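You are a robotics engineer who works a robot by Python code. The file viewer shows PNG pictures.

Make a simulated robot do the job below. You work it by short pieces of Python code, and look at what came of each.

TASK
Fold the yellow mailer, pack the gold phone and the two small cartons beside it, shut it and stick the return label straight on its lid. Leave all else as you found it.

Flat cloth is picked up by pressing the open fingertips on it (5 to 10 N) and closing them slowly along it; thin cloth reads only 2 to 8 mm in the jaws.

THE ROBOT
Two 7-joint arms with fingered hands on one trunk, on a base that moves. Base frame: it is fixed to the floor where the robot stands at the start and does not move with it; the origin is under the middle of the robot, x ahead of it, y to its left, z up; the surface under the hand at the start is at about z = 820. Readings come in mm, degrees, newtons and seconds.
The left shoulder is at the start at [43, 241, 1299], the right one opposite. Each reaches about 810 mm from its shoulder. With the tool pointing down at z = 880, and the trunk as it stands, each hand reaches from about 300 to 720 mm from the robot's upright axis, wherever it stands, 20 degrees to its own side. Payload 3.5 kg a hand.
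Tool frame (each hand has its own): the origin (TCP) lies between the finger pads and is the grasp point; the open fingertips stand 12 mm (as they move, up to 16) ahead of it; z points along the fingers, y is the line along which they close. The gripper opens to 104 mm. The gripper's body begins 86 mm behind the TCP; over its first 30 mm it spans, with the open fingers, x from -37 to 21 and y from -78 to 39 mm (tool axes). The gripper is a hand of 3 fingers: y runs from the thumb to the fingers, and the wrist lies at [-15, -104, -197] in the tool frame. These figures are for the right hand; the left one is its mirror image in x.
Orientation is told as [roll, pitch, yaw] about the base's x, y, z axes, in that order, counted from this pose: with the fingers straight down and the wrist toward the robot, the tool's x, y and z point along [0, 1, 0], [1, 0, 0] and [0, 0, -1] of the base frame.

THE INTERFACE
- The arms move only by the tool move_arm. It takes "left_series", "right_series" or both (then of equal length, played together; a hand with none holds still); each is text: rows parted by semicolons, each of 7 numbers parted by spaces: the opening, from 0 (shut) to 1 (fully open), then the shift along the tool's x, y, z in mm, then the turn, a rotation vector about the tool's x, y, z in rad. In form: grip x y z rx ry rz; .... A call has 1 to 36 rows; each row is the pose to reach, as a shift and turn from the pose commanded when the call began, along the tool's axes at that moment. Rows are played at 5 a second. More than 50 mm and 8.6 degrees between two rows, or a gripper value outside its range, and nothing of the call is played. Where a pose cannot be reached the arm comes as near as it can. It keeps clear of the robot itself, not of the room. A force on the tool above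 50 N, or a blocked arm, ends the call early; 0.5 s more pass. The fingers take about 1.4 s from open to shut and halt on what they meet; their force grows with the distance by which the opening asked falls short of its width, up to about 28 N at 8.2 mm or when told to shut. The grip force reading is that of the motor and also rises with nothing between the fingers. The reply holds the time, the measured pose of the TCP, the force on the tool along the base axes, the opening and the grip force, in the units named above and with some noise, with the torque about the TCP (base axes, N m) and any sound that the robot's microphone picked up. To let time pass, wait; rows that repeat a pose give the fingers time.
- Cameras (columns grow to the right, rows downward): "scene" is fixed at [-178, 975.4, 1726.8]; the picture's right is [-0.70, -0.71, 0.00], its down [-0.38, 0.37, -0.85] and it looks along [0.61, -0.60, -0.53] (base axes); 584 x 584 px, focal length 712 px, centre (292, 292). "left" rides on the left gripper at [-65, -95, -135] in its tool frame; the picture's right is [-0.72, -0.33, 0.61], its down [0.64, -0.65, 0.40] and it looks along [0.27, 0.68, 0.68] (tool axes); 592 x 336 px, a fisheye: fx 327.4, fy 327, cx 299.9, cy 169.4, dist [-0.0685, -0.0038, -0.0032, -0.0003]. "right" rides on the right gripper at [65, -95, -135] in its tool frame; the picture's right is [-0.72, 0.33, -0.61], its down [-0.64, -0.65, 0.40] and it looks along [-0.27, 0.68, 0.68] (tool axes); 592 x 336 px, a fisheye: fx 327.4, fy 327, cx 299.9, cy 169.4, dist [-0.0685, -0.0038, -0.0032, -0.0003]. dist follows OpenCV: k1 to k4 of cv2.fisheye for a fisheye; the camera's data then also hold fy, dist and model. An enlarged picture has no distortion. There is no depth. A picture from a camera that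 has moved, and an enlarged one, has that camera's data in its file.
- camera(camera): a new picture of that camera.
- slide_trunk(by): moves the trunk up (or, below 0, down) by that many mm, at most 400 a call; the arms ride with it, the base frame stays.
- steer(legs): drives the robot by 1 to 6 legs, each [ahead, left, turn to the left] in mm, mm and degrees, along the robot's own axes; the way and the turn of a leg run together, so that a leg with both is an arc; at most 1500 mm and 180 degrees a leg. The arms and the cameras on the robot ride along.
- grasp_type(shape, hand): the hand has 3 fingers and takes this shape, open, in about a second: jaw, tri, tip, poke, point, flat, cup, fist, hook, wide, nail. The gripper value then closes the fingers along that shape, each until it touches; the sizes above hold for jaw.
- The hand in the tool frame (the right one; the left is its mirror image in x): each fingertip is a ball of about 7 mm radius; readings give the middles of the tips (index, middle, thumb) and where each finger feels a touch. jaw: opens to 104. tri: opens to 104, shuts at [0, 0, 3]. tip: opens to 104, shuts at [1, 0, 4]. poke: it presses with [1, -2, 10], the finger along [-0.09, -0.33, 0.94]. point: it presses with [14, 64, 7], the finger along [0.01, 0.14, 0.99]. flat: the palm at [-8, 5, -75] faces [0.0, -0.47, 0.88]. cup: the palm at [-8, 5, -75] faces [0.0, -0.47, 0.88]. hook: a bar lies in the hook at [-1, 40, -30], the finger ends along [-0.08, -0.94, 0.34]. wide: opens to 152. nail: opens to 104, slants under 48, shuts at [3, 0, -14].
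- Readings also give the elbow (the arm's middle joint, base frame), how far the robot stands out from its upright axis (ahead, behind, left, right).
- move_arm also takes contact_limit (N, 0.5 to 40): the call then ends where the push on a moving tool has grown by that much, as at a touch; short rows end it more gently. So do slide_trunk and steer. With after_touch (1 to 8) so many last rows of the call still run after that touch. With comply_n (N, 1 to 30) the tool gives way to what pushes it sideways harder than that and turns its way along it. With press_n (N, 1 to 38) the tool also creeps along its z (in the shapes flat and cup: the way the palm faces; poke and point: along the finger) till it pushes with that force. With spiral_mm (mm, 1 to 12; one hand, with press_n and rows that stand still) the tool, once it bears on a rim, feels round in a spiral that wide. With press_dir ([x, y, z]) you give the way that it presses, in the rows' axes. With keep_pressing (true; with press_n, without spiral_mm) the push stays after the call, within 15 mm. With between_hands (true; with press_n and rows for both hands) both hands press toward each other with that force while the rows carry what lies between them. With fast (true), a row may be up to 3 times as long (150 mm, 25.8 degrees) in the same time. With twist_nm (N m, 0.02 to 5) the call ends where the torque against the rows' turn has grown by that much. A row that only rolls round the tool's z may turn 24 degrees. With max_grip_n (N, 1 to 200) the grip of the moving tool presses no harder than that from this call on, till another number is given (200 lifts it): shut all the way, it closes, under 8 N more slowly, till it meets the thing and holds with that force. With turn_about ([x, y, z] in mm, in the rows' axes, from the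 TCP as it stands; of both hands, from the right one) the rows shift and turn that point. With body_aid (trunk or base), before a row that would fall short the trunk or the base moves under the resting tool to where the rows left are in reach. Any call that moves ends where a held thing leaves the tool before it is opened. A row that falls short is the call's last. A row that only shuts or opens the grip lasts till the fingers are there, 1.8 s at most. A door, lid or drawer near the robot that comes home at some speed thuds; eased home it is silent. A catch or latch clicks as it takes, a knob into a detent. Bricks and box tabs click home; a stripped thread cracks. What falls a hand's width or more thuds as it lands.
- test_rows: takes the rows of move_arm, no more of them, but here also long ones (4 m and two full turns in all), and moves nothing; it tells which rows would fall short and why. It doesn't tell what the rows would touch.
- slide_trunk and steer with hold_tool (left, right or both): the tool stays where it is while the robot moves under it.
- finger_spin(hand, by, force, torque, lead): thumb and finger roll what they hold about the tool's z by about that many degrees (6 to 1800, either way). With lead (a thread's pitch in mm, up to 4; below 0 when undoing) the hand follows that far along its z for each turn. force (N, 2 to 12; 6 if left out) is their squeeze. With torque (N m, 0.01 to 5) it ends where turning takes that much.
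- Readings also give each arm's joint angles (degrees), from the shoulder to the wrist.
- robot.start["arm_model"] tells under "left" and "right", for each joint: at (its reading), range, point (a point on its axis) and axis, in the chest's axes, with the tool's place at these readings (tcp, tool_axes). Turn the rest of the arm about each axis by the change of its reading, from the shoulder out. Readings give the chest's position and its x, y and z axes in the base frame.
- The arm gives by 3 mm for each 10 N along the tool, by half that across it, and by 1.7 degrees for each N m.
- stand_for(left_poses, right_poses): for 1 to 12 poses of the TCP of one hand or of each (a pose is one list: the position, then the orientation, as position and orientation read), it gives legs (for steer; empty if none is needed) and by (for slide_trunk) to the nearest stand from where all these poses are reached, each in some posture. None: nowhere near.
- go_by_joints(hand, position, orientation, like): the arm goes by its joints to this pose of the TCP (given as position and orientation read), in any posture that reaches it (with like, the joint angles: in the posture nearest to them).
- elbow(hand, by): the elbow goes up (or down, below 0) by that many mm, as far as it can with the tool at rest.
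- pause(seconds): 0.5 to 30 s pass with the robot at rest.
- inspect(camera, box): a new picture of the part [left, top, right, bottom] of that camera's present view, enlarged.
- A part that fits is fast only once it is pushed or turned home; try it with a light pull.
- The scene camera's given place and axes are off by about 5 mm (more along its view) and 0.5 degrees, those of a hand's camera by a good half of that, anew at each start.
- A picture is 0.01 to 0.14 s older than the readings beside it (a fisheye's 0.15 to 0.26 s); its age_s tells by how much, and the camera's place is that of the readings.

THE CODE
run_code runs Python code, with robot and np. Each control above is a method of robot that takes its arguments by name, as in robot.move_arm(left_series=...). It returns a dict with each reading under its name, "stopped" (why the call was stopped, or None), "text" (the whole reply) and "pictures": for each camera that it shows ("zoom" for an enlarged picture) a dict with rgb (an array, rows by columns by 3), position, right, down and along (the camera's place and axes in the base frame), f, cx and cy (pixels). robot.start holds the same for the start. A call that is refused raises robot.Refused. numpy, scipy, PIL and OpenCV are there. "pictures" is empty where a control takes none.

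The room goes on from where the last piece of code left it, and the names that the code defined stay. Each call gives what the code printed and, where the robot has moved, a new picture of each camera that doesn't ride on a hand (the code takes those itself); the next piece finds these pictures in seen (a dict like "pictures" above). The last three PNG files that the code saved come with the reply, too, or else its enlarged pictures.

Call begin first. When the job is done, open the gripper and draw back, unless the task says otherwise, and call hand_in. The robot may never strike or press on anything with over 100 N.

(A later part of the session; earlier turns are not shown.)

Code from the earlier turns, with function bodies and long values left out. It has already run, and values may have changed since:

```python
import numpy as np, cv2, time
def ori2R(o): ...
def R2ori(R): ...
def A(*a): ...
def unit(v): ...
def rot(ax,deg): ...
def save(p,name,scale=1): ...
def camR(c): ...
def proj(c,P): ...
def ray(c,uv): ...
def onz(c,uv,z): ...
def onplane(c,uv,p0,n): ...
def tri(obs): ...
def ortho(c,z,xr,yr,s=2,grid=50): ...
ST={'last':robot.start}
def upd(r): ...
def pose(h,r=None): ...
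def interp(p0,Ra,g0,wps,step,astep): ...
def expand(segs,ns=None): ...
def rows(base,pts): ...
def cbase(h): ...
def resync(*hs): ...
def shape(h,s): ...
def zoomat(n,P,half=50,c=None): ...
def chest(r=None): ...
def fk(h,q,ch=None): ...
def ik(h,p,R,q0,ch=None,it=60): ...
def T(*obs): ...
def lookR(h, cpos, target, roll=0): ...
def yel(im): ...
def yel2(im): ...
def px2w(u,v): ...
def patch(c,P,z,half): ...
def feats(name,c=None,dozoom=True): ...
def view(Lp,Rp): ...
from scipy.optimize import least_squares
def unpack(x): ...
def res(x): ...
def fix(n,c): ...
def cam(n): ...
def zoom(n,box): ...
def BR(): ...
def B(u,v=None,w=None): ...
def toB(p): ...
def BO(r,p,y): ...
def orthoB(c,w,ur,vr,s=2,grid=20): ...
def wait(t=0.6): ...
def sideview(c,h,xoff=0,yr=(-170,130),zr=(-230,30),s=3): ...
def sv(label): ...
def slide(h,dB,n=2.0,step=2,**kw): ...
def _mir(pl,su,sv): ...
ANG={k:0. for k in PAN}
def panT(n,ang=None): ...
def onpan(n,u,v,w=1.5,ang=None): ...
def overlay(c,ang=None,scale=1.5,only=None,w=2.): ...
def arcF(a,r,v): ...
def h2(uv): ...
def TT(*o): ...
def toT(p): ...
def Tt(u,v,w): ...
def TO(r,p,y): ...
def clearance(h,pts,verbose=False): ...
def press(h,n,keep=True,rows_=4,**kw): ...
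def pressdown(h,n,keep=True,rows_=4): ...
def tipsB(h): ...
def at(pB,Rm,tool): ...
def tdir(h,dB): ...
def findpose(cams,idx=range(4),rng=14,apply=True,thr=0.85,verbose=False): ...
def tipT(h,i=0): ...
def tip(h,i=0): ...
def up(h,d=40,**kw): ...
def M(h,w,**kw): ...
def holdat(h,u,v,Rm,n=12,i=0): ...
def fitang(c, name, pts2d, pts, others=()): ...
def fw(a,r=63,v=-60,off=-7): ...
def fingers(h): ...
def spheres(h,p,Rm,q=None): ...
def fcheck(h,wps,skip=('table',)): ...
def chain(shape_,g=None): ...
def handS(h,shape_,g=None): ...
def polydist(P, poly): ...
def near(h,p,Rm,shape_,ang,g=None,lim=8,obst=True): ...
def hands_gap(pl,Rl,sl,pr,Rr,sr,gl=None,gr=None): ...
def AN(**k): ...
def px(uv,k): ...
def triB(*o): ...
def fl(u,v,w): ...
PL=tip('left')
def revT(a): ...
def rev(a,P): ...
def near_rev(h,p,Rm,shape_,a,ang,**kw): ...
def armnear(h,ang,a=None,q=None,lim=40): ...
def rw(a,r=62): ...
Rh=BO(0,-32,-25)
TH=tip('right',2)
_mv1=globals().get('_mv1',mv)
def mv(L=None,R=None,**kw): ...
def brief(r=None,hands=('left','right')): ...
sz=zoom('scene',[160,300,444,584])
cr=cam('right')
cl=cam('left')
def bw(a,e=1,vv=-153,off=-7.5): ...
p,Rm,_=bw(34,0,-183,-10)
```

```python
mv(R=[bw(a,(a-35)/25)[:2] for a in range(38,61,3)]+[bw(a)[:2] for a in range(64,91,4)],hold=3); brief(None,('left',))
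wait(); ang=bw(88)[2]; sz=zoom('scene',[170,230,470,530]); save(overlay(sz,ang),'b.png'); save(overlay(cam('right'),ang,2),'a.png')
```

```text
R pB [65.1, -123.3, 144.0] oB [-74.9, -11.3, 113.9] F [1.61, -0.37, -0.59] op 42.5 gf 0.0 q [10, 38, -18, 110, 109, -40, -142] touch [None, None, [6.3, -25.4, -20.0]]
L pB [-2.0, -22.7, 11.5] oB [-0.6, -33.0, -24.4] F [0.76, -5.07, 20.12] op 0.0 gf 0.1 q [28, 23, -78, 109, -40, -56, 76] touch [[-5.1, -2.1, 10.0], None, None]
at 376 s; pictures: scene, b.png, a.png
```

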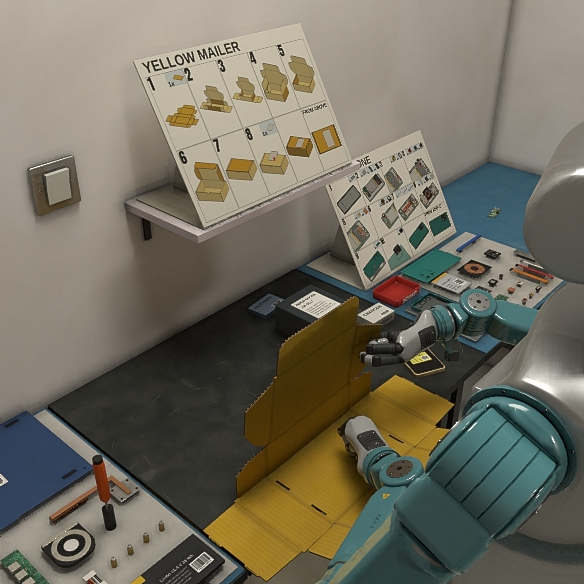

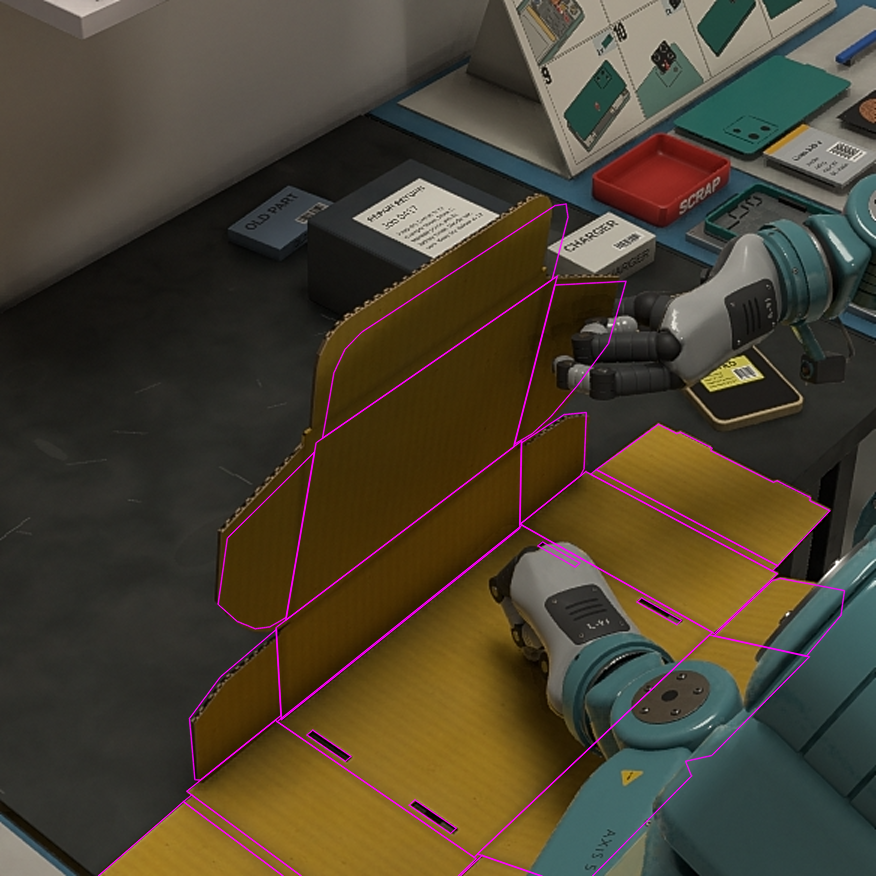

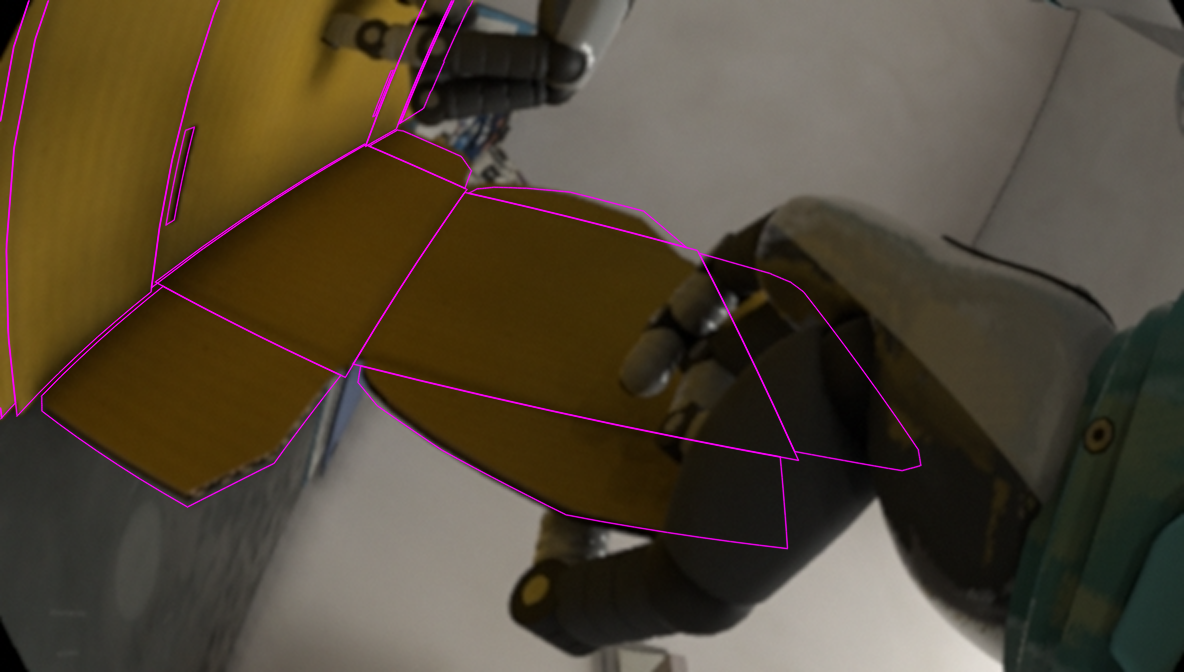

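```python
mv(R=[bw(a)[:2] for a in range(92,117,4)],hold=3); brief(None,('left',))
wait(); ang=bw(116)[2]; sz=zoom('scene',[170,230,470,530]); save(overlay(sz,ang),'a.png')
mv(R=[bw(a)[:2] for a in range(112,67,-4)],hold=3)
wait(1); ANG.update(back=89,lid=0); sz=zoom('scene',[170,230,470,530]); save(overlay(sz),'b.png'); cr=cam('right'); save(overlay(cr,scale=2),'c.png')
```

```text
R pB [-1.3, -123.5, 122.3] oB [-85.4, -6.5, 115.6] F [2.05, -0.76, -0.33] op 42.5 gf 0.0 q [-9, 32, -9, 115, 115, -43, -168] touch [None, None, [7.1, -24.6, -19.4]]
L pB [-2.0, -22.7, 11.5] oB [-0.6, -33.0, -24.4] F [0.91, -4.82, 19.9] op 0.0 gf 0.2 q [28, 23, -78, 109, -40, -56, 76] touch [[-5.4, -1.1, 9.6], None, None]
R pB [113.1, -122.6, 139.1] oB [-66.9, -14.9, 112.1] F [0.12, 0.2, 0.32] op 42.5 gf 0.0 q [23, 36, -23, 99, 107, -44, -131] touch None
at 383 s; pictures: scene, a.png, b.png, c.png
```

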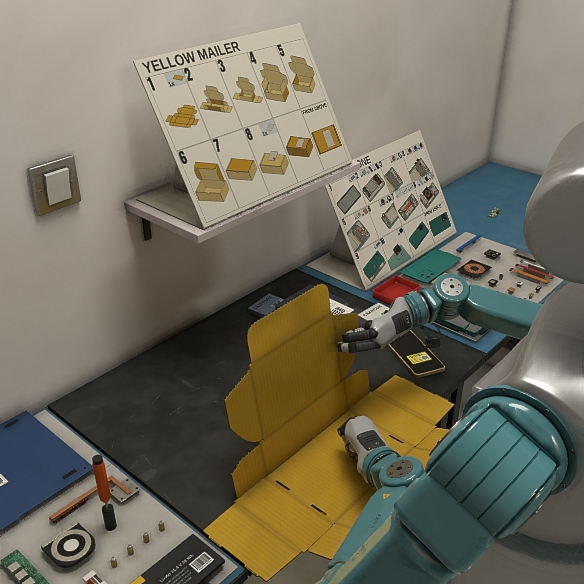

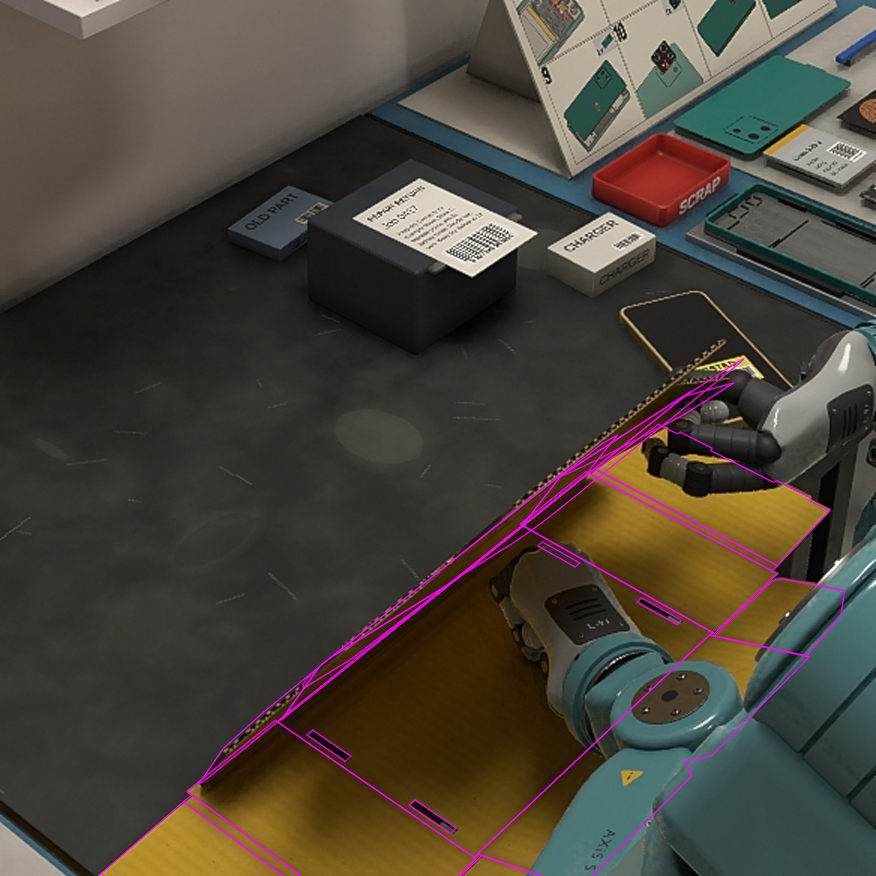

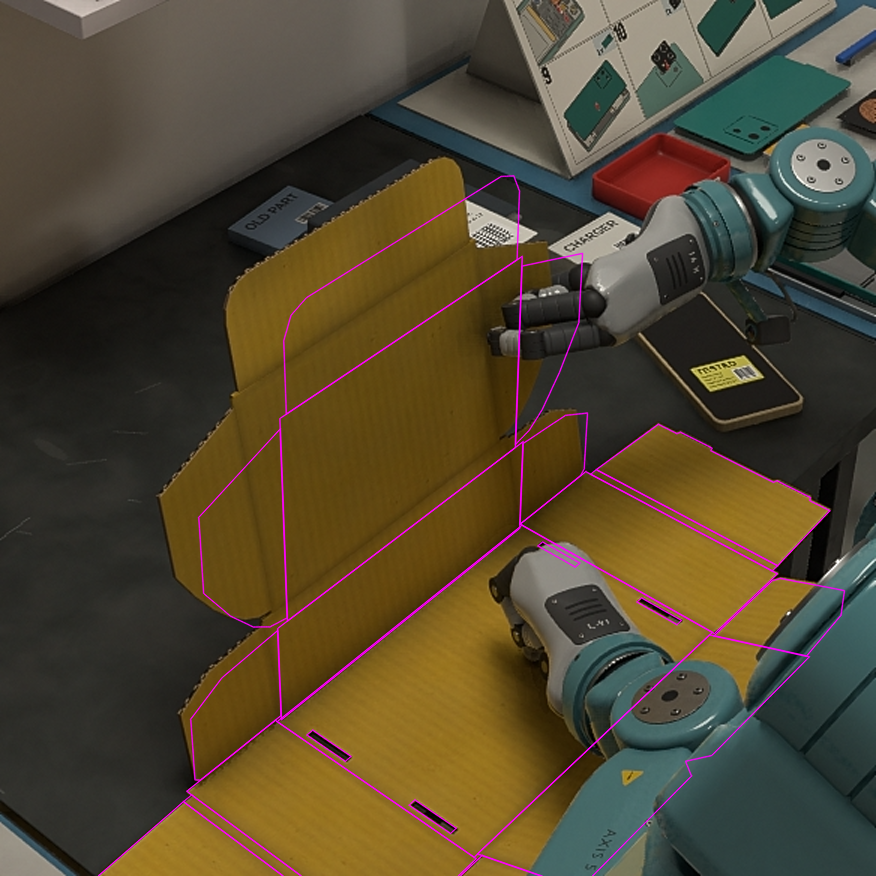

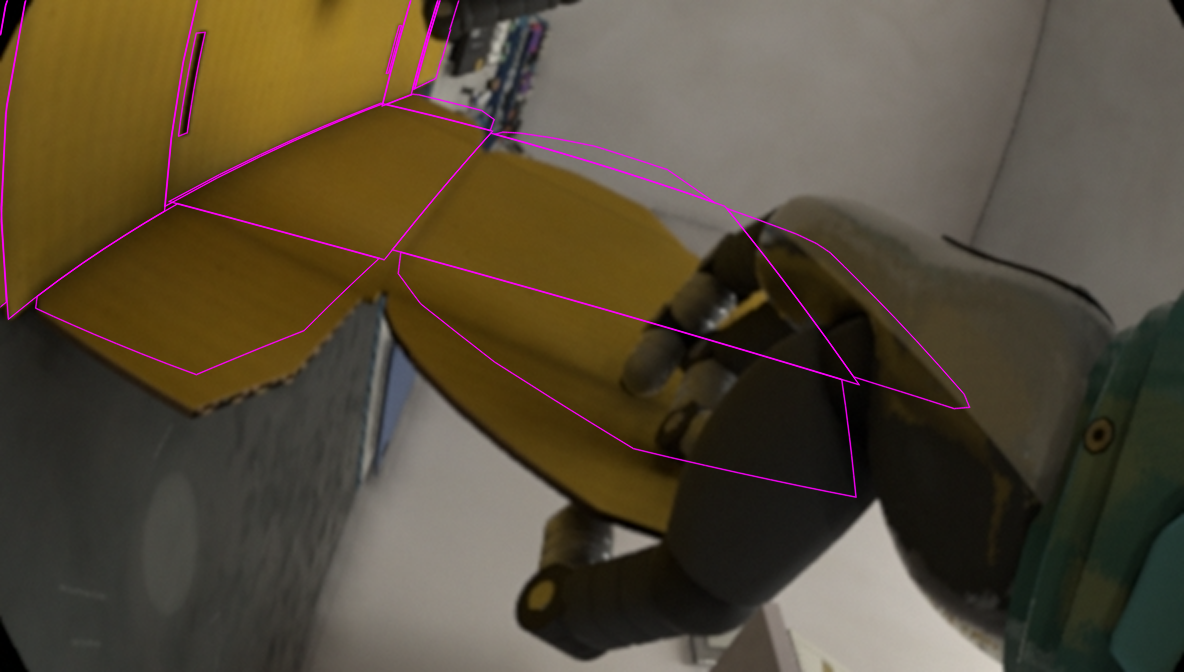

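```python
ANG.update(dustR=0,back=80)
def fitang(obs,names):
    # obs: (cam, scale, pixel, panel,u,v)
    def f(x):
        a=dict(ANG); a.update(zip(names,x)); return np.concatenate([proj(c,B(onpan(n,u,v,1.5,a)))-px(p,k) for c,k,p,n,u,v in obs])
    s=least_squares(f,[ANG[n] for n in names]); print({n:round(x,1) for n,x in zip(names,s.x)},s.fun.round(1)); ANG.update(zip(names,s.x))
fitang([(cr,2,(195,414),'earBR',128,-183),(cr,2,(383,293),'back',145.5,-113),(sz,1.5,(180,712),'earBL',128,183),(sz,1.5,(233,395),'lid',290,105),(sz,1.5,(160,495),'dustL',261.5,167.5)],['back','lid'])
for pit,yaw,b in ((-26,86,84),(-34,80,84),(-38,75,88),(-40,86,80)):
    ang=AN(back=131,lid=10,dustR=13); Rm=BR()@rot([0,-1,0],b)@ori2R([0,pit,yaw]); p=at(onpan('dustR',216,-155,-7.5,ang),Rm,TH)
    print(pit,yaw,b,near('right',p,Rm,'nail',ang)); mv(R=[bw(100)[:2],(p,Rm)],test=True)
for u,pit in ((-5,-33),(-20,-33),(-20,-45),(-12,-48)):
    Rh=BO(0,pit,-25); print(u,pit,near('left',at((u,-20,9),Rh,PL),Rh,'poke',ang,lim=15,obst=False))
```

```text
{'back': np.float64(81.0), 'lid': np.float64(-1.8)} [-0.  -2.  -4.2  0.7  0.1  0.3  0.1  0.9 -0.8  0.7]
-26 86 84 {'I2:lid+': 7, 'I2t:lid+': 5, 'M0:lid+': 5, 'I2:dustR+': 7, 'I2t:dustR+': 4, 'M0:dustR+': 2, 'M1:dustR+': -7, 'M2:dustR+': -5, 'M2t:dustR+': -3, 'T2:dustR-': 2, 'T2t:dustR-': 0}
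  [chk] right {} reach 397 ikerr 0.1 [ -16.   21.   -1.  115.  110.  -54. -172.]
every row is in reach
right fingertips at the last pose, as now bent (base frame): [[355.0, 162.0, 923.0], [342.0, 118.0, 932.0], [381.0, 112.0, 916.0]]
-34 80 84 {'I2:lid+': 7, 'I2t:lid+': 6, 'I2:dustR+': 6, 'I2t:dustR+': 3, 'M0:dustR+': 1, 'M1:dustR+': -8, 'M2:dustR+': -5, 'M2t:dustR+': -3, 'T1:dustR-': 8, 'T2:dustR-': 2, 'T2t:dustR-': 0}
  [chk] right {} reach 397 ikerr 0.2 [ -11.   11.    8.  107.  111.  -75. -172.]
every row is in reach
right fingertips at the last pose, as now bent (base frame): [[349.0, 157.0, 928.0], [342.0, 111.0, 931.0], [381.0, 112.0, 916.0]]
-38 75 88 {'cam:innerR+': -1, 'I2:dustR+': 7, 'I2t:dustR+': 4, 'M0:dustR+': 3, 'M1:dustR+': -6, 'M2:dustR+': -3, 'M2t:dustR+': -1, 'T1:dustR-': 7, 'T2:dustR-': 2, 'T2t:dustR-': 0}
  [chk] right {} reach 421 ikerr 0.3 [   1.  -13.   32.   99.   96. -108. -172.]
right hand would fall short: row 8 (row 8: the arm would meet the robot's body; short by 5.0 mm and 1.0 degrees; another posture of the arm reaches the last pose; with body_aid the robot looks for a place from which the rows are in reach)
right fingertips at the last pose, as now bent (base frame): [[345.0, 154.0, 930.0], [342.0, 107.0, 928.0], [381.0, 112.0, 916.0]]
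-40 86 80 {'I2t:dustR+': 7, 'M0:dustR+': 2, 'M1:dustR+': -8, 'M2:dustR+': -7, 'M2t:dustR+': -7, 'T2:dustR-': 3, 'T2t:dustR-': 0}
  [chk] right {} reach 397 ikerr 0.1 [  -7.   31.   -6.  107.  121.  -64. -172.]
every row is in reach
right fingertips at the last pose, as now bent (base frame): [[344.0, 154.0, 926.0], [344.0, 108.0, 934.0], [381.0, 112.0, 916.0]]
-5 -33 {'I2:floor+': 6, 'I2t:floor+': 0, 'T1:floor+': 14, 'M0:back+': 10, 'I0:lid+': 3, 'M0:lid+': -6, 'M1:lid+': 11, 'palm:lid+': -10, 'palm:lid-': -13}
-20 -33 {'I2:floor+': 6, 'I2t:floor+': 0, 'T1:floor+': 14, 'I0:lid+': 13, 'M0:lid+': 3, 'palm:lid+': -5}
-20 -45 {'I2:floor+': 6, 'I2t:floor+': 0, 'T0:floor+': 11, 'T1:floor+': 6, 'T2:floor+': 15, 'T0:front+': 2, 'T1:front+': 6, 'wrist:front+': -2, 'M0:lid+': 14, 'palm:lid+': 10}
-12 -48 {'I2:floor+': 6, 'I2t:floor+': 0, 'T0:floor+': 5, 'T1:floor+': 4, 'T2:floor+': 13, 'T0:front+': 2, 'T1:front+': 6, 'wrist:front+': -8, 'M0:lid+': 12, 'palm:lid+': 9}
at 383 s; pictures: scene
```

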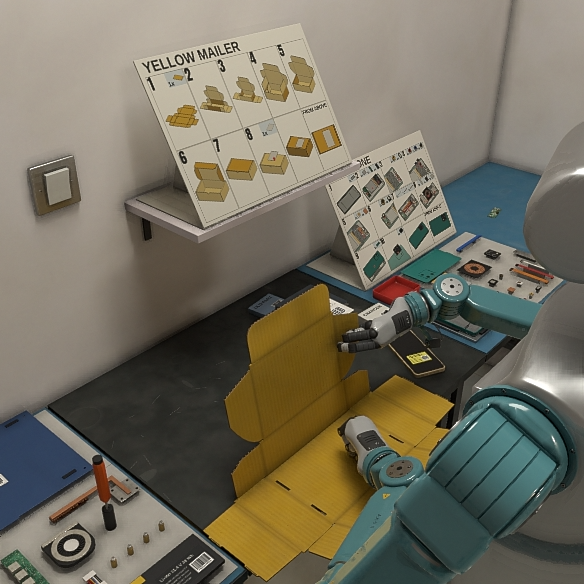

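```python
p,Rm=pose('right'); mv(R=[(p+BR()@A(0,-45,0),None),(B(110,-260,130),BO(0,0,85))],quiet=True)
shape('right','flat')
up('left',45); resync(); 
mv(L=(B(-60,30,70),BO(0,-12,-35)),quiet=True)
upd(robot.elbow(hand='left',by=-60)); resync('left')
shape('left','point'); wait(); PP=tip('left'); IT=tip('right'); print(PP,IT)
Rh=BO(0,-12,-35); ph=at((-2,-20,9),Rh,PP)
def bw2(a,e=1,vv=-148,off=-7.5):
    ang=AN(back=a,lid=-2+12*e,dustR=11*e); Rm=BO(0,0,85)
    return at(onpan('dustR',222,vv,off,ang),Rm,IT),Rm,ang
for args in ((81,0,-185,-15),(81,0,-148,-15),(100,),(116,),(131,)):
    p,Rm,ang=bw2(*args); print(args,toB(p).round(),near('right',p,Rm,'flat',ang),'| L',near('left',ph,Rh,'point',ang,lim=15,obst=False),hands_gap(ph,Rh,'point',p,Rm,'flat'))
mv(R=[bw2(81,0,-185,-15)[:2]]+[bw2(a)[:2] for a in range(91,132,8)],test=True); mv(L=(ph,Rh),test=True)
```

```text
!! off left 13.5 mm 1.3 deg
[-14.3  61.8   0.6] [ 12.2  95.  -25.2]
(81, 0, -185, -15) [ 120. -281.  119.] {} | L {'I1:floor+': 13, 'I2:floor+': 4, 'I2t:floor+': 0} (222, 'I1', 'I2t')
(81, 0, -148, -15) [ 120. -244.  119.] {'I1:dustR-': 5} | L {'I1:floor+': 13, 'I2:floor+': 4, 'I2t:floor+': 0} (196, 'I0', 'I2t')
(100,) [  40. -245.  119.] {'I1:dustR-': 5, 'I2:dustR-': 2, 'I2t:dustR-': 0} | L {'I1:floor+': 13, 'I2:floor+': 4, 'I2t:floor+': 0} (160, 'I0', 'M2t')
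(116,) [   2. -245.  103.] {'I1:dustR-': 6, 'I2:dustR-': 1, 'I2t:dustR-': -2} | L {'I1:floor+': 13, 'I2:floor+': 4, 'I2t:floor+': 0} (140, 'I0', 'M2t')
(131,) [ -28. -245.   79.] {'I1:dustR-': 7, 'I2:dustR-': 1, 'I2t:dustR-': -3} | L {'I1:floor+': 13, 'I2:floor+': 4, 'I2t:floor+': 0, 'palm:lid+': 1, 'wrist:lid+': -3, 'wrist:tuck+': -14, 'wrist:dustL+': 3} (125, 'I0', 'M2t')
  [chk] right {} reach 517 ikerr 0.0 [ 37.  63. -43. 110.  96. -67. -56.]
every row is in reach
right fingertips at the last pose, as now bent (base frame): [[377.0, 119.0, 924.0], [400.0, 129.0, 918.0], [347.0, 80.0, 946.0]]
  [chk] left {} reach 341 ikerr 0.0 [ 15.  26. -55. 120.  -1. -59.  31.]
every row is in reach
left fingertips at the last pose, as now bent (base frame): [[400.0, 251.0, 829.0], [345.0, 313.0, 870.0], [367.0, 267.0, 849.0]]
at 394 s; pictures: scene
```

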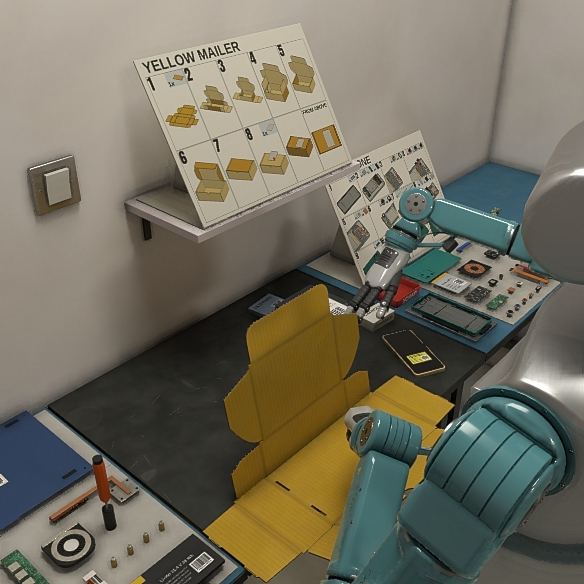

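```python
ang=bw2(131)[2]
for u,pit,yaw in ((-8,-22,-25),(-8,-26,-25)):
    Rh=BO(0,pit,yaw); ph=at((u,-20,9),Rh,PP); print(near('left',ph,Rh,'point',ang,lim=15,obst=False)); mv(L=(ph,Rh),test=True)
```

```text
{'I1:floor+': 12, 'I2:floor+': 4, 'I2t:floor+': 0, 'M1:floor+': 14, 'T1:floor+': 5, 'T2:floor+': 9, 'T2t:floor+': 14, 'T0:front+': 13, 'T1:front+': 11}
  [chk] left {} reach 350 ikerr 0.1 [  3.  21. -55. 118. -28. -51.  45.]
every row is in reach
left fingertips at the last pose, as now bent (base frame): [[394.0, 251.0, 829.0], [324.0, 305.0, 856.0], [357.0, 262.0, 842.0]]
{'I1:floor+': 12, 'I2:floor+': 4, 'I2t:floor+': 0, 'M0:floor+': 15, 'M1:floor+': 9, 'M2:floor+': 14, 'T1:floor+': 1, 'T2:floor+': 5, 'T2t:floor+': 11, 'M1:front+': 10, 'M2:front+': 14, 'T0:front+': 6, 'T1:front+': 6, 'wrist:front+': 8}
  [chk] left {} reach 359 ikerr 0.1 [  0.  21. -53. 115. -35. -44.  49.]
every row is in reach
left fingertips at the last pose, as now bent (base frame): [[394.0, 251.0, 829.0], [322.0, 305.0, 850.0], [356.0, 262.0, 839.0]]
at 394 s; pictures: scene
```

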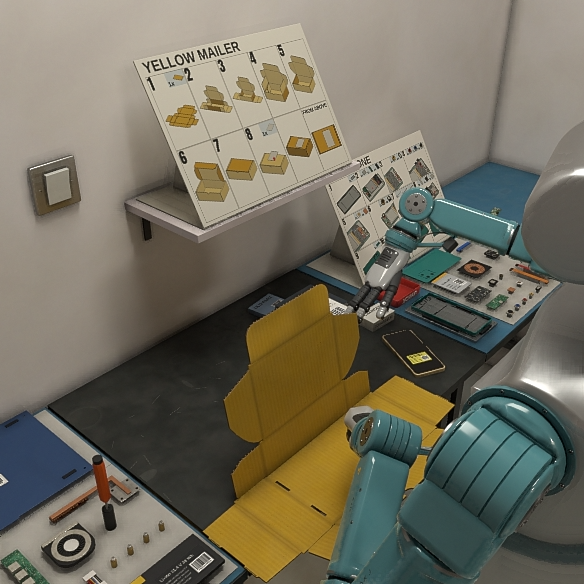

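```python
Rh=BO(0,-20,-25); mv(L=(at((-4,-20,45),Rh,PP),Rh),quiet=True)
holdat('left',-4,-20,Rh,14); print(tipsB('left'),ST['last'].get('left_touch'))
mv(R=[bw2(81,0,-185,-15)[:2],bw2(81,0,-148,-15)[:2]],step=10)
mv(R=[bw2(a,(a-81)/28,-148,-9)[:2] for a in range(85,110,4)]+[bw2(a,1,-148,-9)[:2] for a in range(112,122,3)],hold=3); brief(None,('left',))
wait(); ang=bw2(121)[2]; sz=zoom('scene',[170,260,470,560]); save(overlay(sz,ang),'a.png'); save(overlay(cam('right'),ang,2),'b.png')
```

```text
STOPPED: stopped in row 6 (left hand): the force on the tool changed by as much as was asked; the commanded pose now li
L pB [-49.1, 17.8, -14.5] oB [-0.0, -20.4, -25.3] F [0.0, -0.2, 2.7] op 0.0 gf 0.0 q [5, 21, -55, 118, -25, -52, 44] touch [[-13.5, 62.0, 4.8], None, None]
hold left [ -1.5 -21.2   7.8] [-1.2, 0.7, 10.6]
[[ -1.5 -21.2   7.8]
 [-71.2  37.8  32.5]
 [-39.9  -7.6  19.6]] [[-13.2, 65.0, 2.4], None, [-15.5, 7.2, -19.6]]
R pB [119.4, -246.4, 119.4] oB [0.2, -0.1, 84.9] F [0.1, 0.3, -0.2] op 96.0 gf 0.0 q [62, 40, -46, 70, 93, -84, -67] touch None
R pB [-6.5, -247.0, 98.1] oB [0.1, -0.1, 85.2] F [1.19, 0.11, 0.54] op 96.0 gf 0.0 q [42, 61, -43, 106, 97, -71, -56] touch [[17.0, 96.0, -20.6], None, None]
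L pB [-48.6, 16.6, -17.0] oB [-0.5, -22.3, -24.9] F [0.73, -0.43, 13.74] op 0.0 gf 0.1 q [4, 21, -54, 116, -27, -49, 45] touch [[-13.2, 61.2, 4.2], None, None]
at 405 s; pictures: scene, a.png, b.png
```

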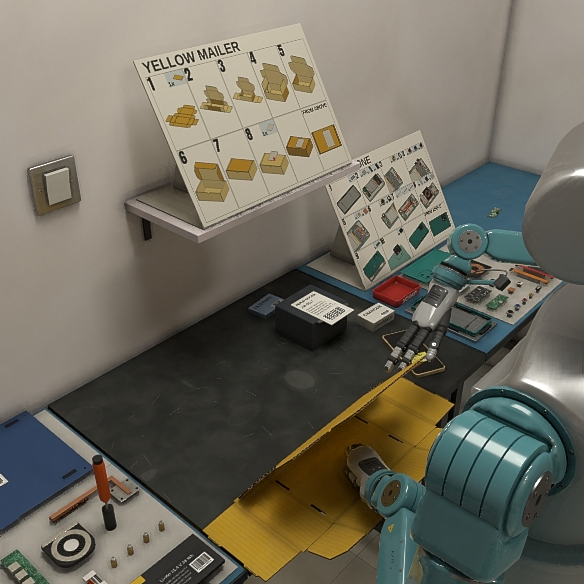

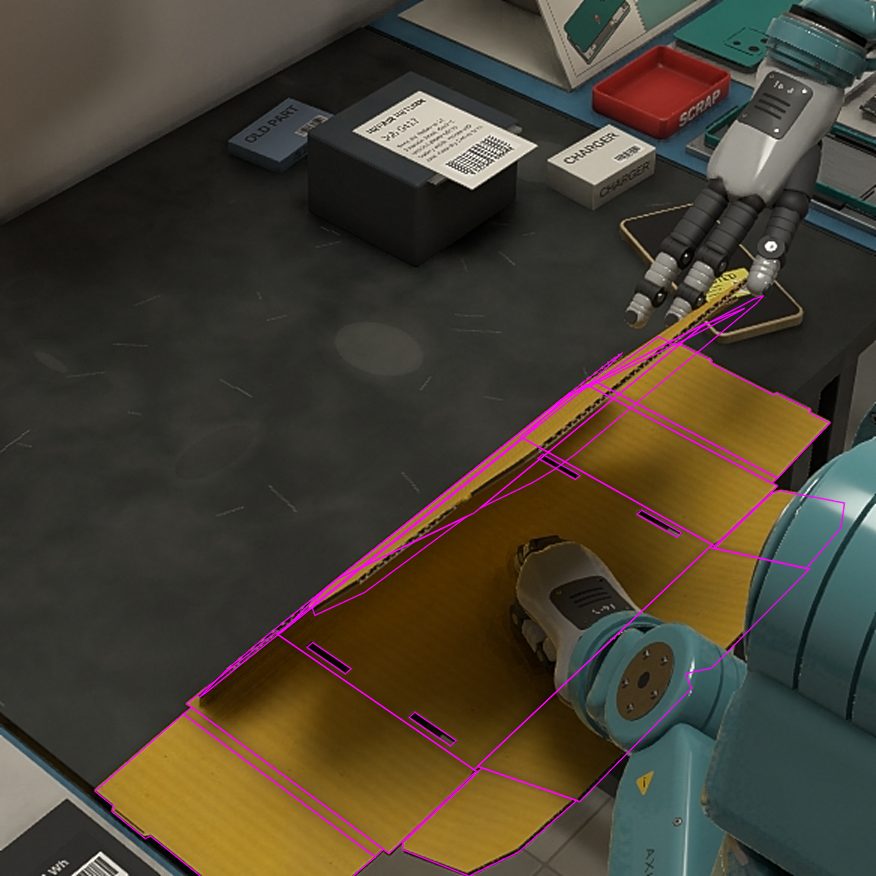

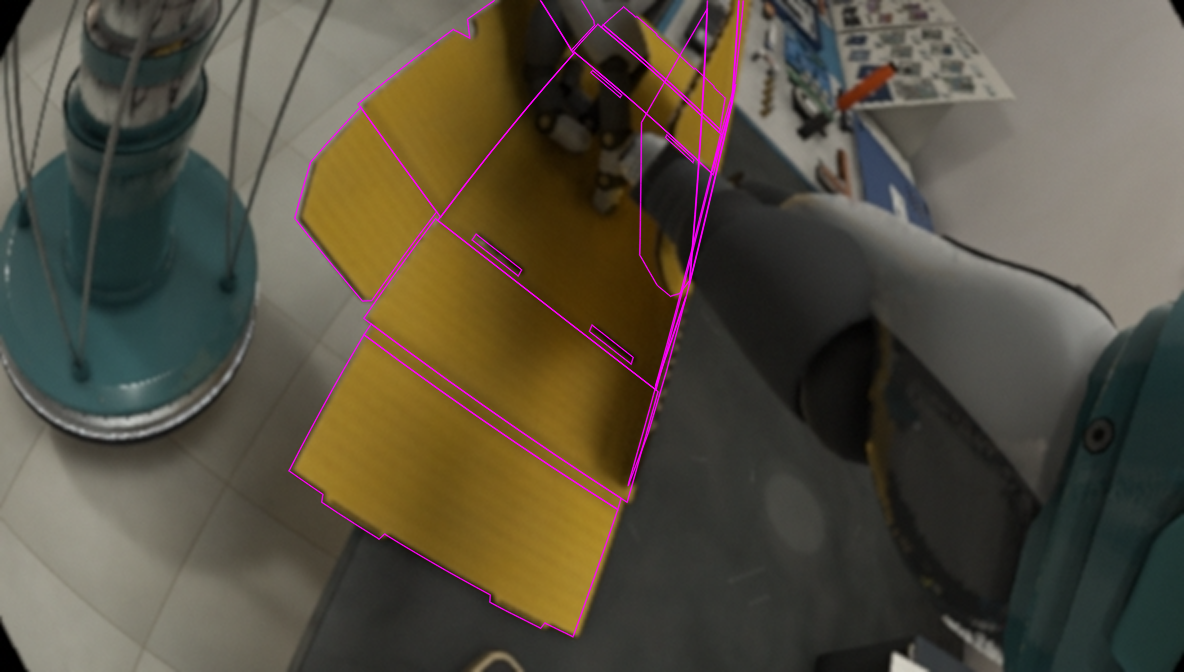

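```python
mv(R=[bw2(a,1,-148,-9)[:2] for a in (124,127,130,132)],hold=4); brief(None,('left',))
mv(R=[bw2(a,1,-148,-9)[:2] for a in range(127,69,-6)],hold=1,quiet=True)
mv(R=[(pose('right')[0]+BR()@A(0,-60,20),None)],quiet=True)
wait(1); ANG.update(back=89,lid=0); sz=zoom('scene',[170,230,470,530]); save(overlay(sz),'b.png'); cr=cam('right'); save(overlay(cr,scale=2),'c.png')
```

```text
R pB [-28.6, -246.4, 79.2] oB [0.1, -0.2, 85.2] F [1.15, 0.19, 0.85] op 0.0 gf 0.0 q [38, 64, -43, 110, 96, -67, -56] touch [[15.9, 97.4, -20.4], None, None]
L pB [-46.8, 15.5, -17.6] oB [-0.5, -22.2, -24.9] F [2.44, -1.21, 13.46] op 96.0 gf 0.1 q [4, 21, -54, 116, -27, -49, 45] touch [[-13.8, 60.6, 4.0], None, [-16.2, 5.9, -19.5]]
at 411 s; pictures: scene, b.png, c.png
```

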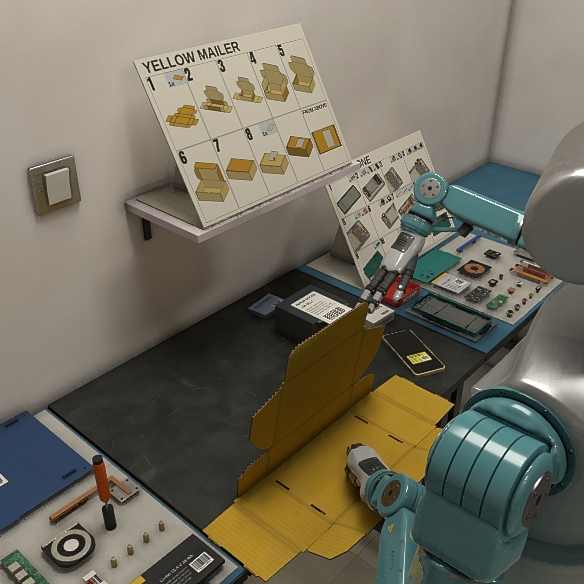

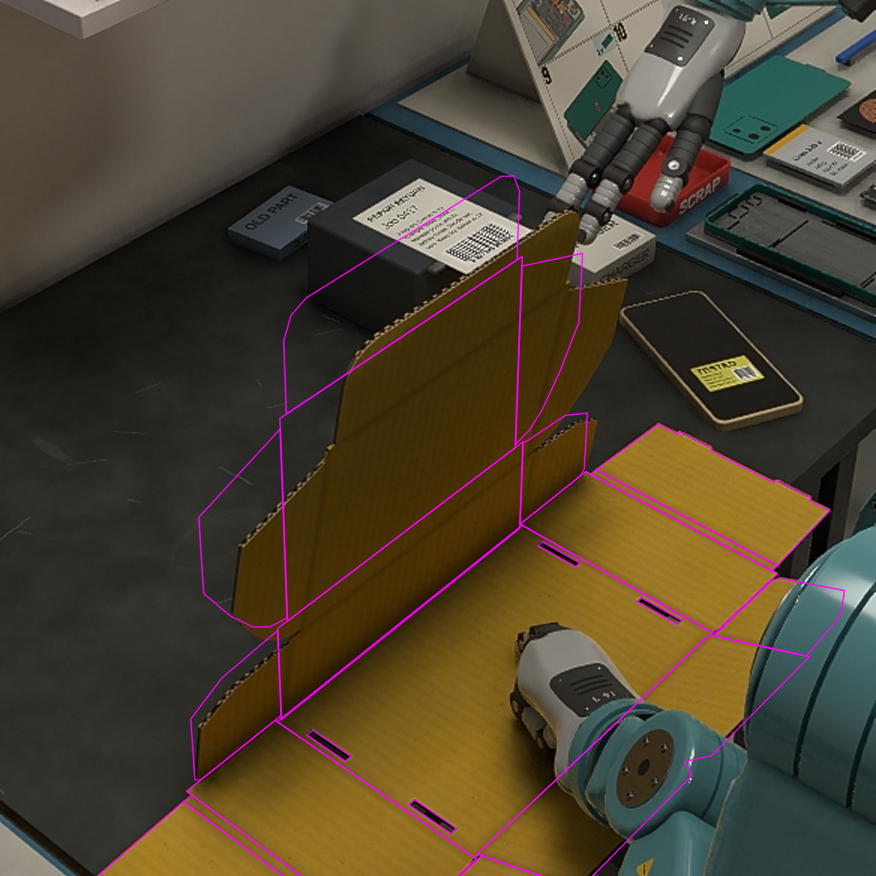

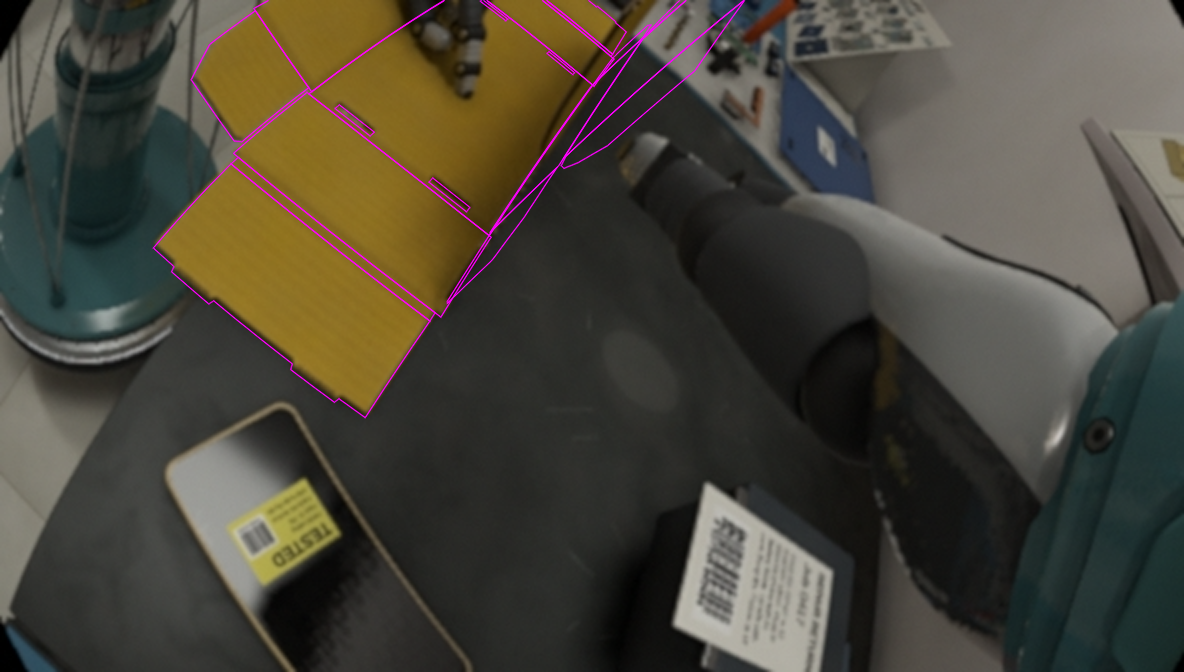

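```python
fitang([(sz,1.5,(198,727),'earBL',128,183),(sz,1.5,(596,420),'earBR',128,-183),(sz,1.5,(331,447),'lid',290,105),(sz,1.5,(239,547),'dustL',261.5,167.5),(sz,1.5,(627,279),'dustR',261.5,-167.5)],['back','lid'])
```

```text
{'back': np.float64(97.8), 'lid': np.float64(1.7)} [ 1.4 -0.4  0.3 -1.3 -0.5  2.7  1.8  0.3 -2.5 -2.7]
at 411 s; pictures: none, as the robot has not moved
```

```python
MT=tip('right',1)
def bw3(a,e=1,vv=-148,off=9.5):
    ang=AN(back=a,lid=2-12*e,dustR=-11*e); Rm=BO(0,0,90)
    return at(onpan('dustR',222,vv,off,ang),Rm,MT),Rm,ang
for args in ((98,0,-190,20),(98,0,-148,20),(68,)):
    p,Rm,ang=bw3(*args); print(args,toB(p).round(),near('right',p,Rm,'flat',ang))
mv(R=[bw3(98,0,-195,20)[:2],bw3(98,0,-148,20)[:2]],step=15,quiet=True)
def backto(a1):
    mv(R=[bw3(a,min(1,(98-a)/26))[:2] for a in np.linspace(96,a1,8)],hold=3)
    mv(R=[bw3(a,0,-148,20)[:2] for a in np.linspace(a1,98,5)],quiet=True)
    wait(1)
backto(70)
ANG.update(back=90,lid=0); sz=zoom('scene',[170,230,470,530]); save(overlay(sz),'b.png')
```

```text
(98, 0, -190, 20) [  22. -296.  125.] {}
(98, 0, -148, 20) [  22. -254.  125.] {'M1:dustR+': 5}
(68,) [ 131. -255.  113.] {'M1:dustR+': 7, 'M2:dustR+': 2, 'M2t:dustR+': 0}
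R pB [126.3, -256.2, 115.5] oB [0.1, -0.3, 90.1] F [-0.2, 0.15, 0.18] op 96.1 gf 0.1 q [64, 37, -46, 63, 93, -88, -76] touch [None, [-16.3, 106.8, -16.7], None]
at 419 s; pictures: scene, b.png
```

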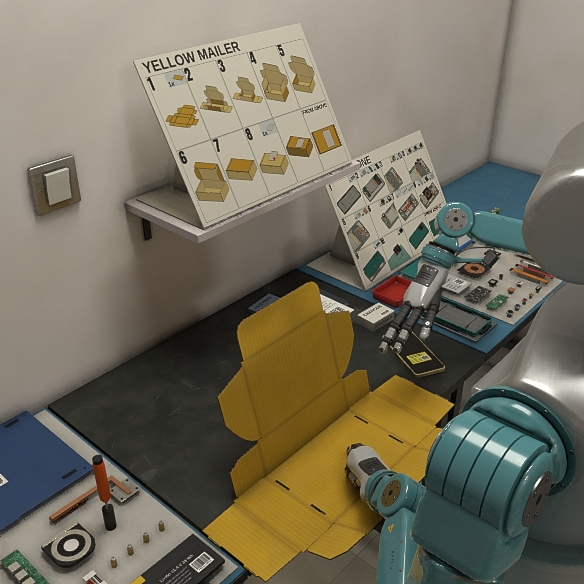

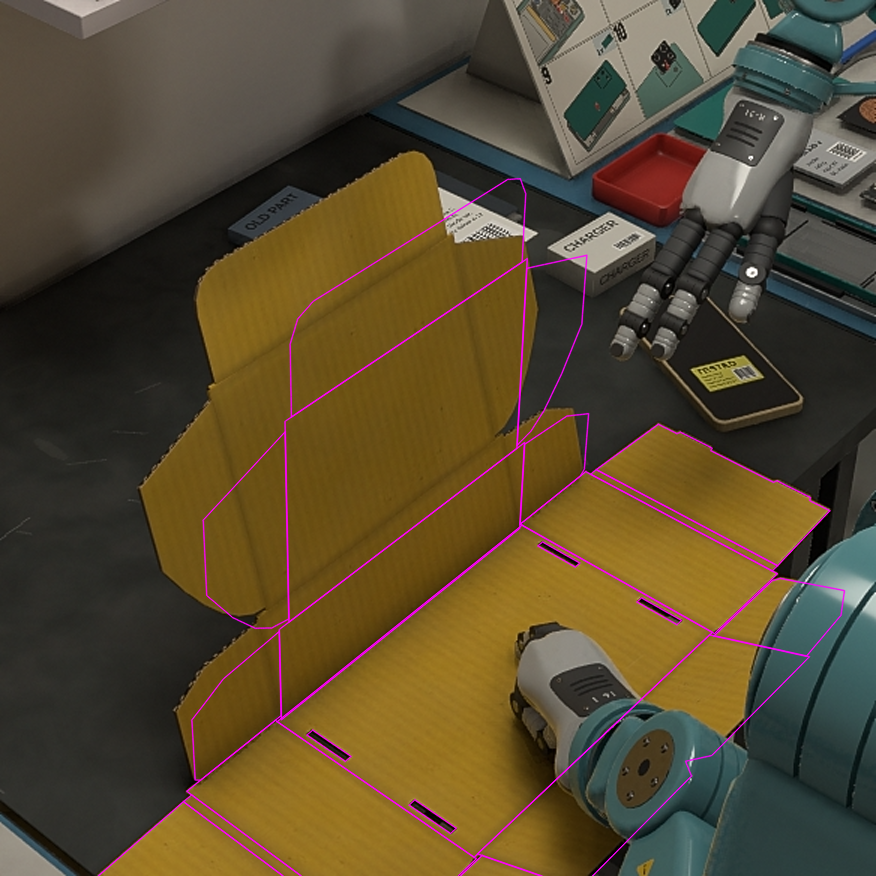

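```python
def autoang(c,names,pts,rng):
    # best fit of a yellow silhouette edge: returns angles maximizing edge contrast along the outline pieces
    Y=cv2.GaussianBlur(yel(c['rgb']),(0,0),1.0)
    from scipy.ndimage import map_coordinates
    from scipy.optimize import minimize
    def score(x):
        a=dict(ANG); a.update(zip(names,x)); s=0
        for n,(p0,p1),dn in pts:
            Rp,tp=panT(n,a); q=np.linspace(p0,p1,12); 
            for sg in (1,-1):
                Q=np.c_[q+sg*np.array(dn)*2.5,np.full(12,1.5)]@Rp.T+tp; uv=proj(c,B(Q)); s-=sg*map_coordinates(Y,[uv[:,1],uv[:,0]],order=1,mode='nearest').mean()
        return -s
    import itertools
    best=min(itertools.product(*rng),key=score); r=minimize(score,best,method='Nelder-Mead',options=dict(xatol=.05,fatol=1e-4)); return r.x.round(1),round(-r.fun,2)
def measback():
    sz=zoom('scene',[200,250,420,510])
    x,s=autoang(sz,['back','lid'],[('earBL',((85,183),(125,183)),(0,1)),('earBL',((130,179),(139,161)),(.9,.45)),('dustL',((212,167.5),(258,167.5)),(0,1)),('dustL',((263,163),(281,111)),(.95,.33)),('tuck',((356,80),(356,10)),(1,0))],[np.arange(60,112,1.5),np.arange(-8,9,2)])
    print('back,lid',x,s); ANG.update(back=x[0],lid=x[1]); return sz
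sz=measback()
mv(R=[bw3(98,0,-200,20)[:2],bw2(76,0,-195,-20)[:2],bw2(76,0,-148,-20)[:2]],step=20,quiet=True)
def fwd(a1):
    a0=ANG['back']; 
    r=mv(R=[bw2(a,0,-148,-9)[:2] for a in np.linspace(a0-2,a1,int((a1-a0)/4)+3)],hold=5,quiet=True); print('push',a1,r['right_mean force']); measback()
    mv(R=[bw2(a,0,-148,-9)[:2] for a in np.linspace(a1,a0-6,int((a1-a0)/3)+4)],quiet=True); wait(1); return measback()
for a1 in (92,104):
    sz=fwd(a1)
save(overlay(sz),'a.png')
```

```text
back,lid [74.8 -0. ] 3.72
push 92 [-0.14, -0.17, 0.03]
back,lid [90.2  0. ] 3.1
back,lid [89.8  0. ] 3.12
push 104 [0.5, -0.02, 0.03]
back,lid [101.3   0. ] 2.29
back,lid [90.5  0. ] 3.06
at 434 s; pictures: scene, a.png
```

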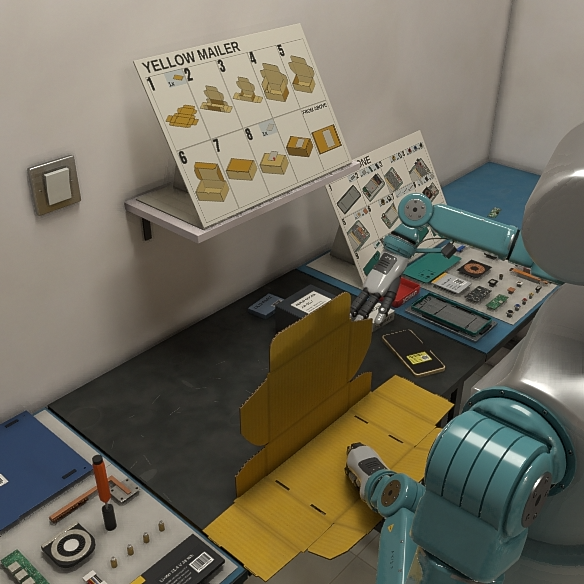

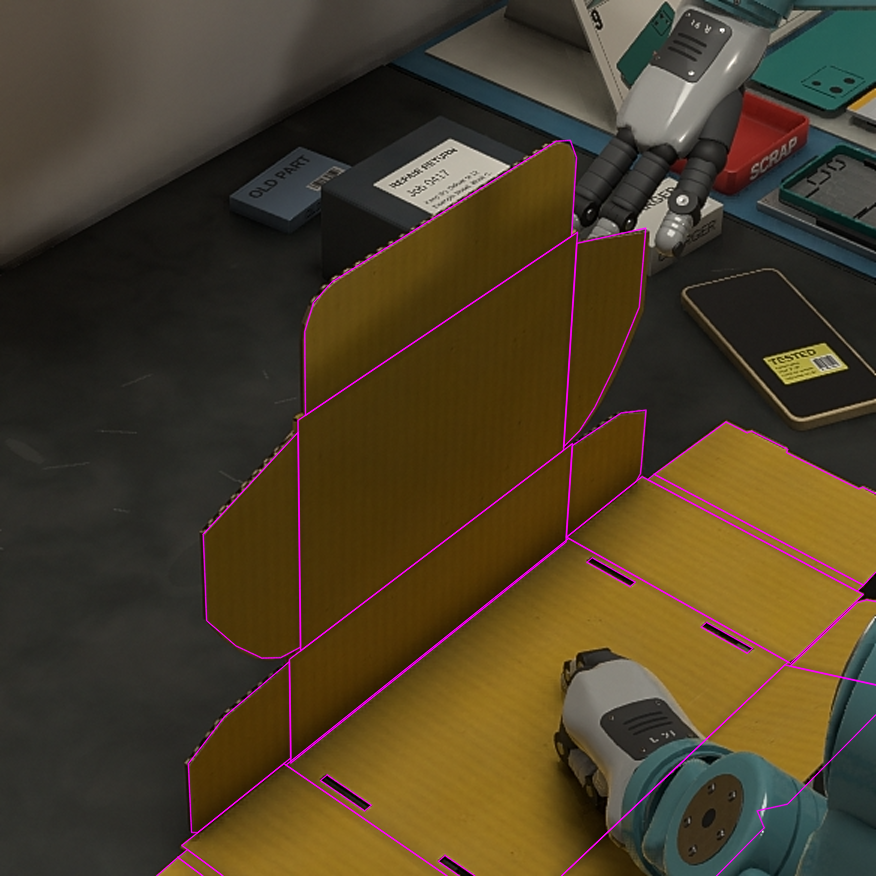

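```python
mv(R=[(pose('right')[0]+BR()@A(0,-70,10),None),(B(-40,-300,130),BO(0,-10,65))],quiet=True)
up('left',50); resync(); mv(L=(B(-50,30,90),BO(0,-5,-60)),quiet=True)
shape('left','jaw'); mv(L=(None,None,0.0),hold=1,quiet=True,max_grip_n=200)
upd(robot.steer(legs=[[-30,0,0]])); resync()
Rh=BO(0,-5,-70); JT=A(0,0,3.5); ph=at((12,-20,9),Rh,JT)
MT=tip('right',1); print(MT,ST['last']['left_fingertips'])
def fw(a,r=60,off=-8):
    ang=AN(front=a); Rm=BO(0,np.interp(a,[20,90,125],[-20,-12,-8]),50)
    return at(onpan('front',-74-r,-25,off,ang),Rm,MT),Rm,ang
for args in ((21,85,-12),(21,60,-12),(50,),(90,),(125,)):
    p,Rm,ang=fw(*args); print(args,toB(p).round(),near('right',p,Rm,'flat',ang),'| L',near('left',ph,Rh,'jaw',ang,g=0,lim=15,obst=False),hands_gap(ph,Rh,'jaw',p,Rm,'flat',gl=0))
p,Rm,_=fw(21,88,-12)
mv(R=[(p+A(-5,-10,90),Rm),(p,Rm)]+[fw(a)[:2] for a in range(21,126,13)],test=True); mv(L=(ph,Rh),test=True)
```

```text
!! off left 8.3 mm 2.2 deg
[-11.2 105.7 -18.9] [[-5.5, 2.3, 3.5], [9.3, 0.4, 3.1], [0.0, -3.2, 1.1]]
(21, 85, -12) [-227.  -89.  -34.] {} | L {'I1:floor+': 12, 'I2:floor+': 4, 'I2t:floor+': 0, 'M1:floor+': 13, 'M2:floor+': 5, 'M2t:floor+': 0, 'T2:floor+': 6, 'T2t:floor+': 0} (135, 'cam', 'M2t')
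(21, 60, -12) [-203.  -89.  -43.] {'M1:front-': 0, 'M2:front-': 2, 'M2t:front-': 3} | L {'I1:floor+': 12, 'I2:floor+': 4, 'I2t:floor+': 0, 'M1:floor+': 13, 'M2:floor+': 5, 'M2t:floor+': 0, 'T2:floor+': 6, 'T2t:floor+': 0} (128, 'T1', 'M2t')
(50,) [-190.  -91.   -7.] {'M1:front-': 1, 'M2:front-': 0, 'M2t:front-': 0} | L {'I1:floor+': 12, 'I2:floor+': 4, 'I2t:floor+': 0, 'M1:floor+': 13, 'M2:floor+': 5, 'M2t:floor+': 0, 'T2:floor+': 6, 'T2t:floor+': 0} (105, 'cam', 'M2t')
(90,) [-156.  -94.   21.] {'M2:front-': 3, 'M2t:front-': 0} | L {'I1:floor+': 12, 'I2:floor+': 4, 'I2t:floor+': 0, 'M1:floor+': 13, 'M2:floor+': 5, 'M2t:floor+': 0, 'T2:floor+': 6, 'T2t:floor+': 0} (69, 'T0', 'M2t')
(125,) [-122.  -96.   23.] {'M2:front-': 5, 'M2t:front-': 1} | L {'I1:floor+': 12, 'I2:floor+': 4, 'I2t:floor+': 0, 'M1:floor+': 13, 'M2:floor+': 5, 'M2t:floor+': 0, 'T2:floor+': 6, 'T2t:floor+': 0} (40, 'T0', 'M2t')
  [chk] right {} reach 331 ikerr 19.9 [ 21.  52. -58. 134.  23. -49.  22.]
right hand would fall short: row 7, 8, 9, 10, 11, 12 (row 7: joint 4 at its end (1 is at the shoulder); short by 13.0 mm and 1.0 degrees; another posture of the arm reaches the last pose; with body_aid the robot looks for a place from which the rows are in reach)
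right fingertips at the last pose, as now bent (base frame): [[331.0, 249.0, 880.0], [355.0, 245.0, 877.0], [281.0, 233.0, 898.0]]
  [chk] left {} reach 449 ikerr 0.0 [ 46.  19. -60.  91.  53. -55. -16.]
every row is in reach
left fingertips at the last pose, as now bent (base frame): [[409.0, 247.0, 830.0], [422.0, 254.0, 830.0], [412.0, 255.0, 832.0]]
at 446 s; pictures: scene
```

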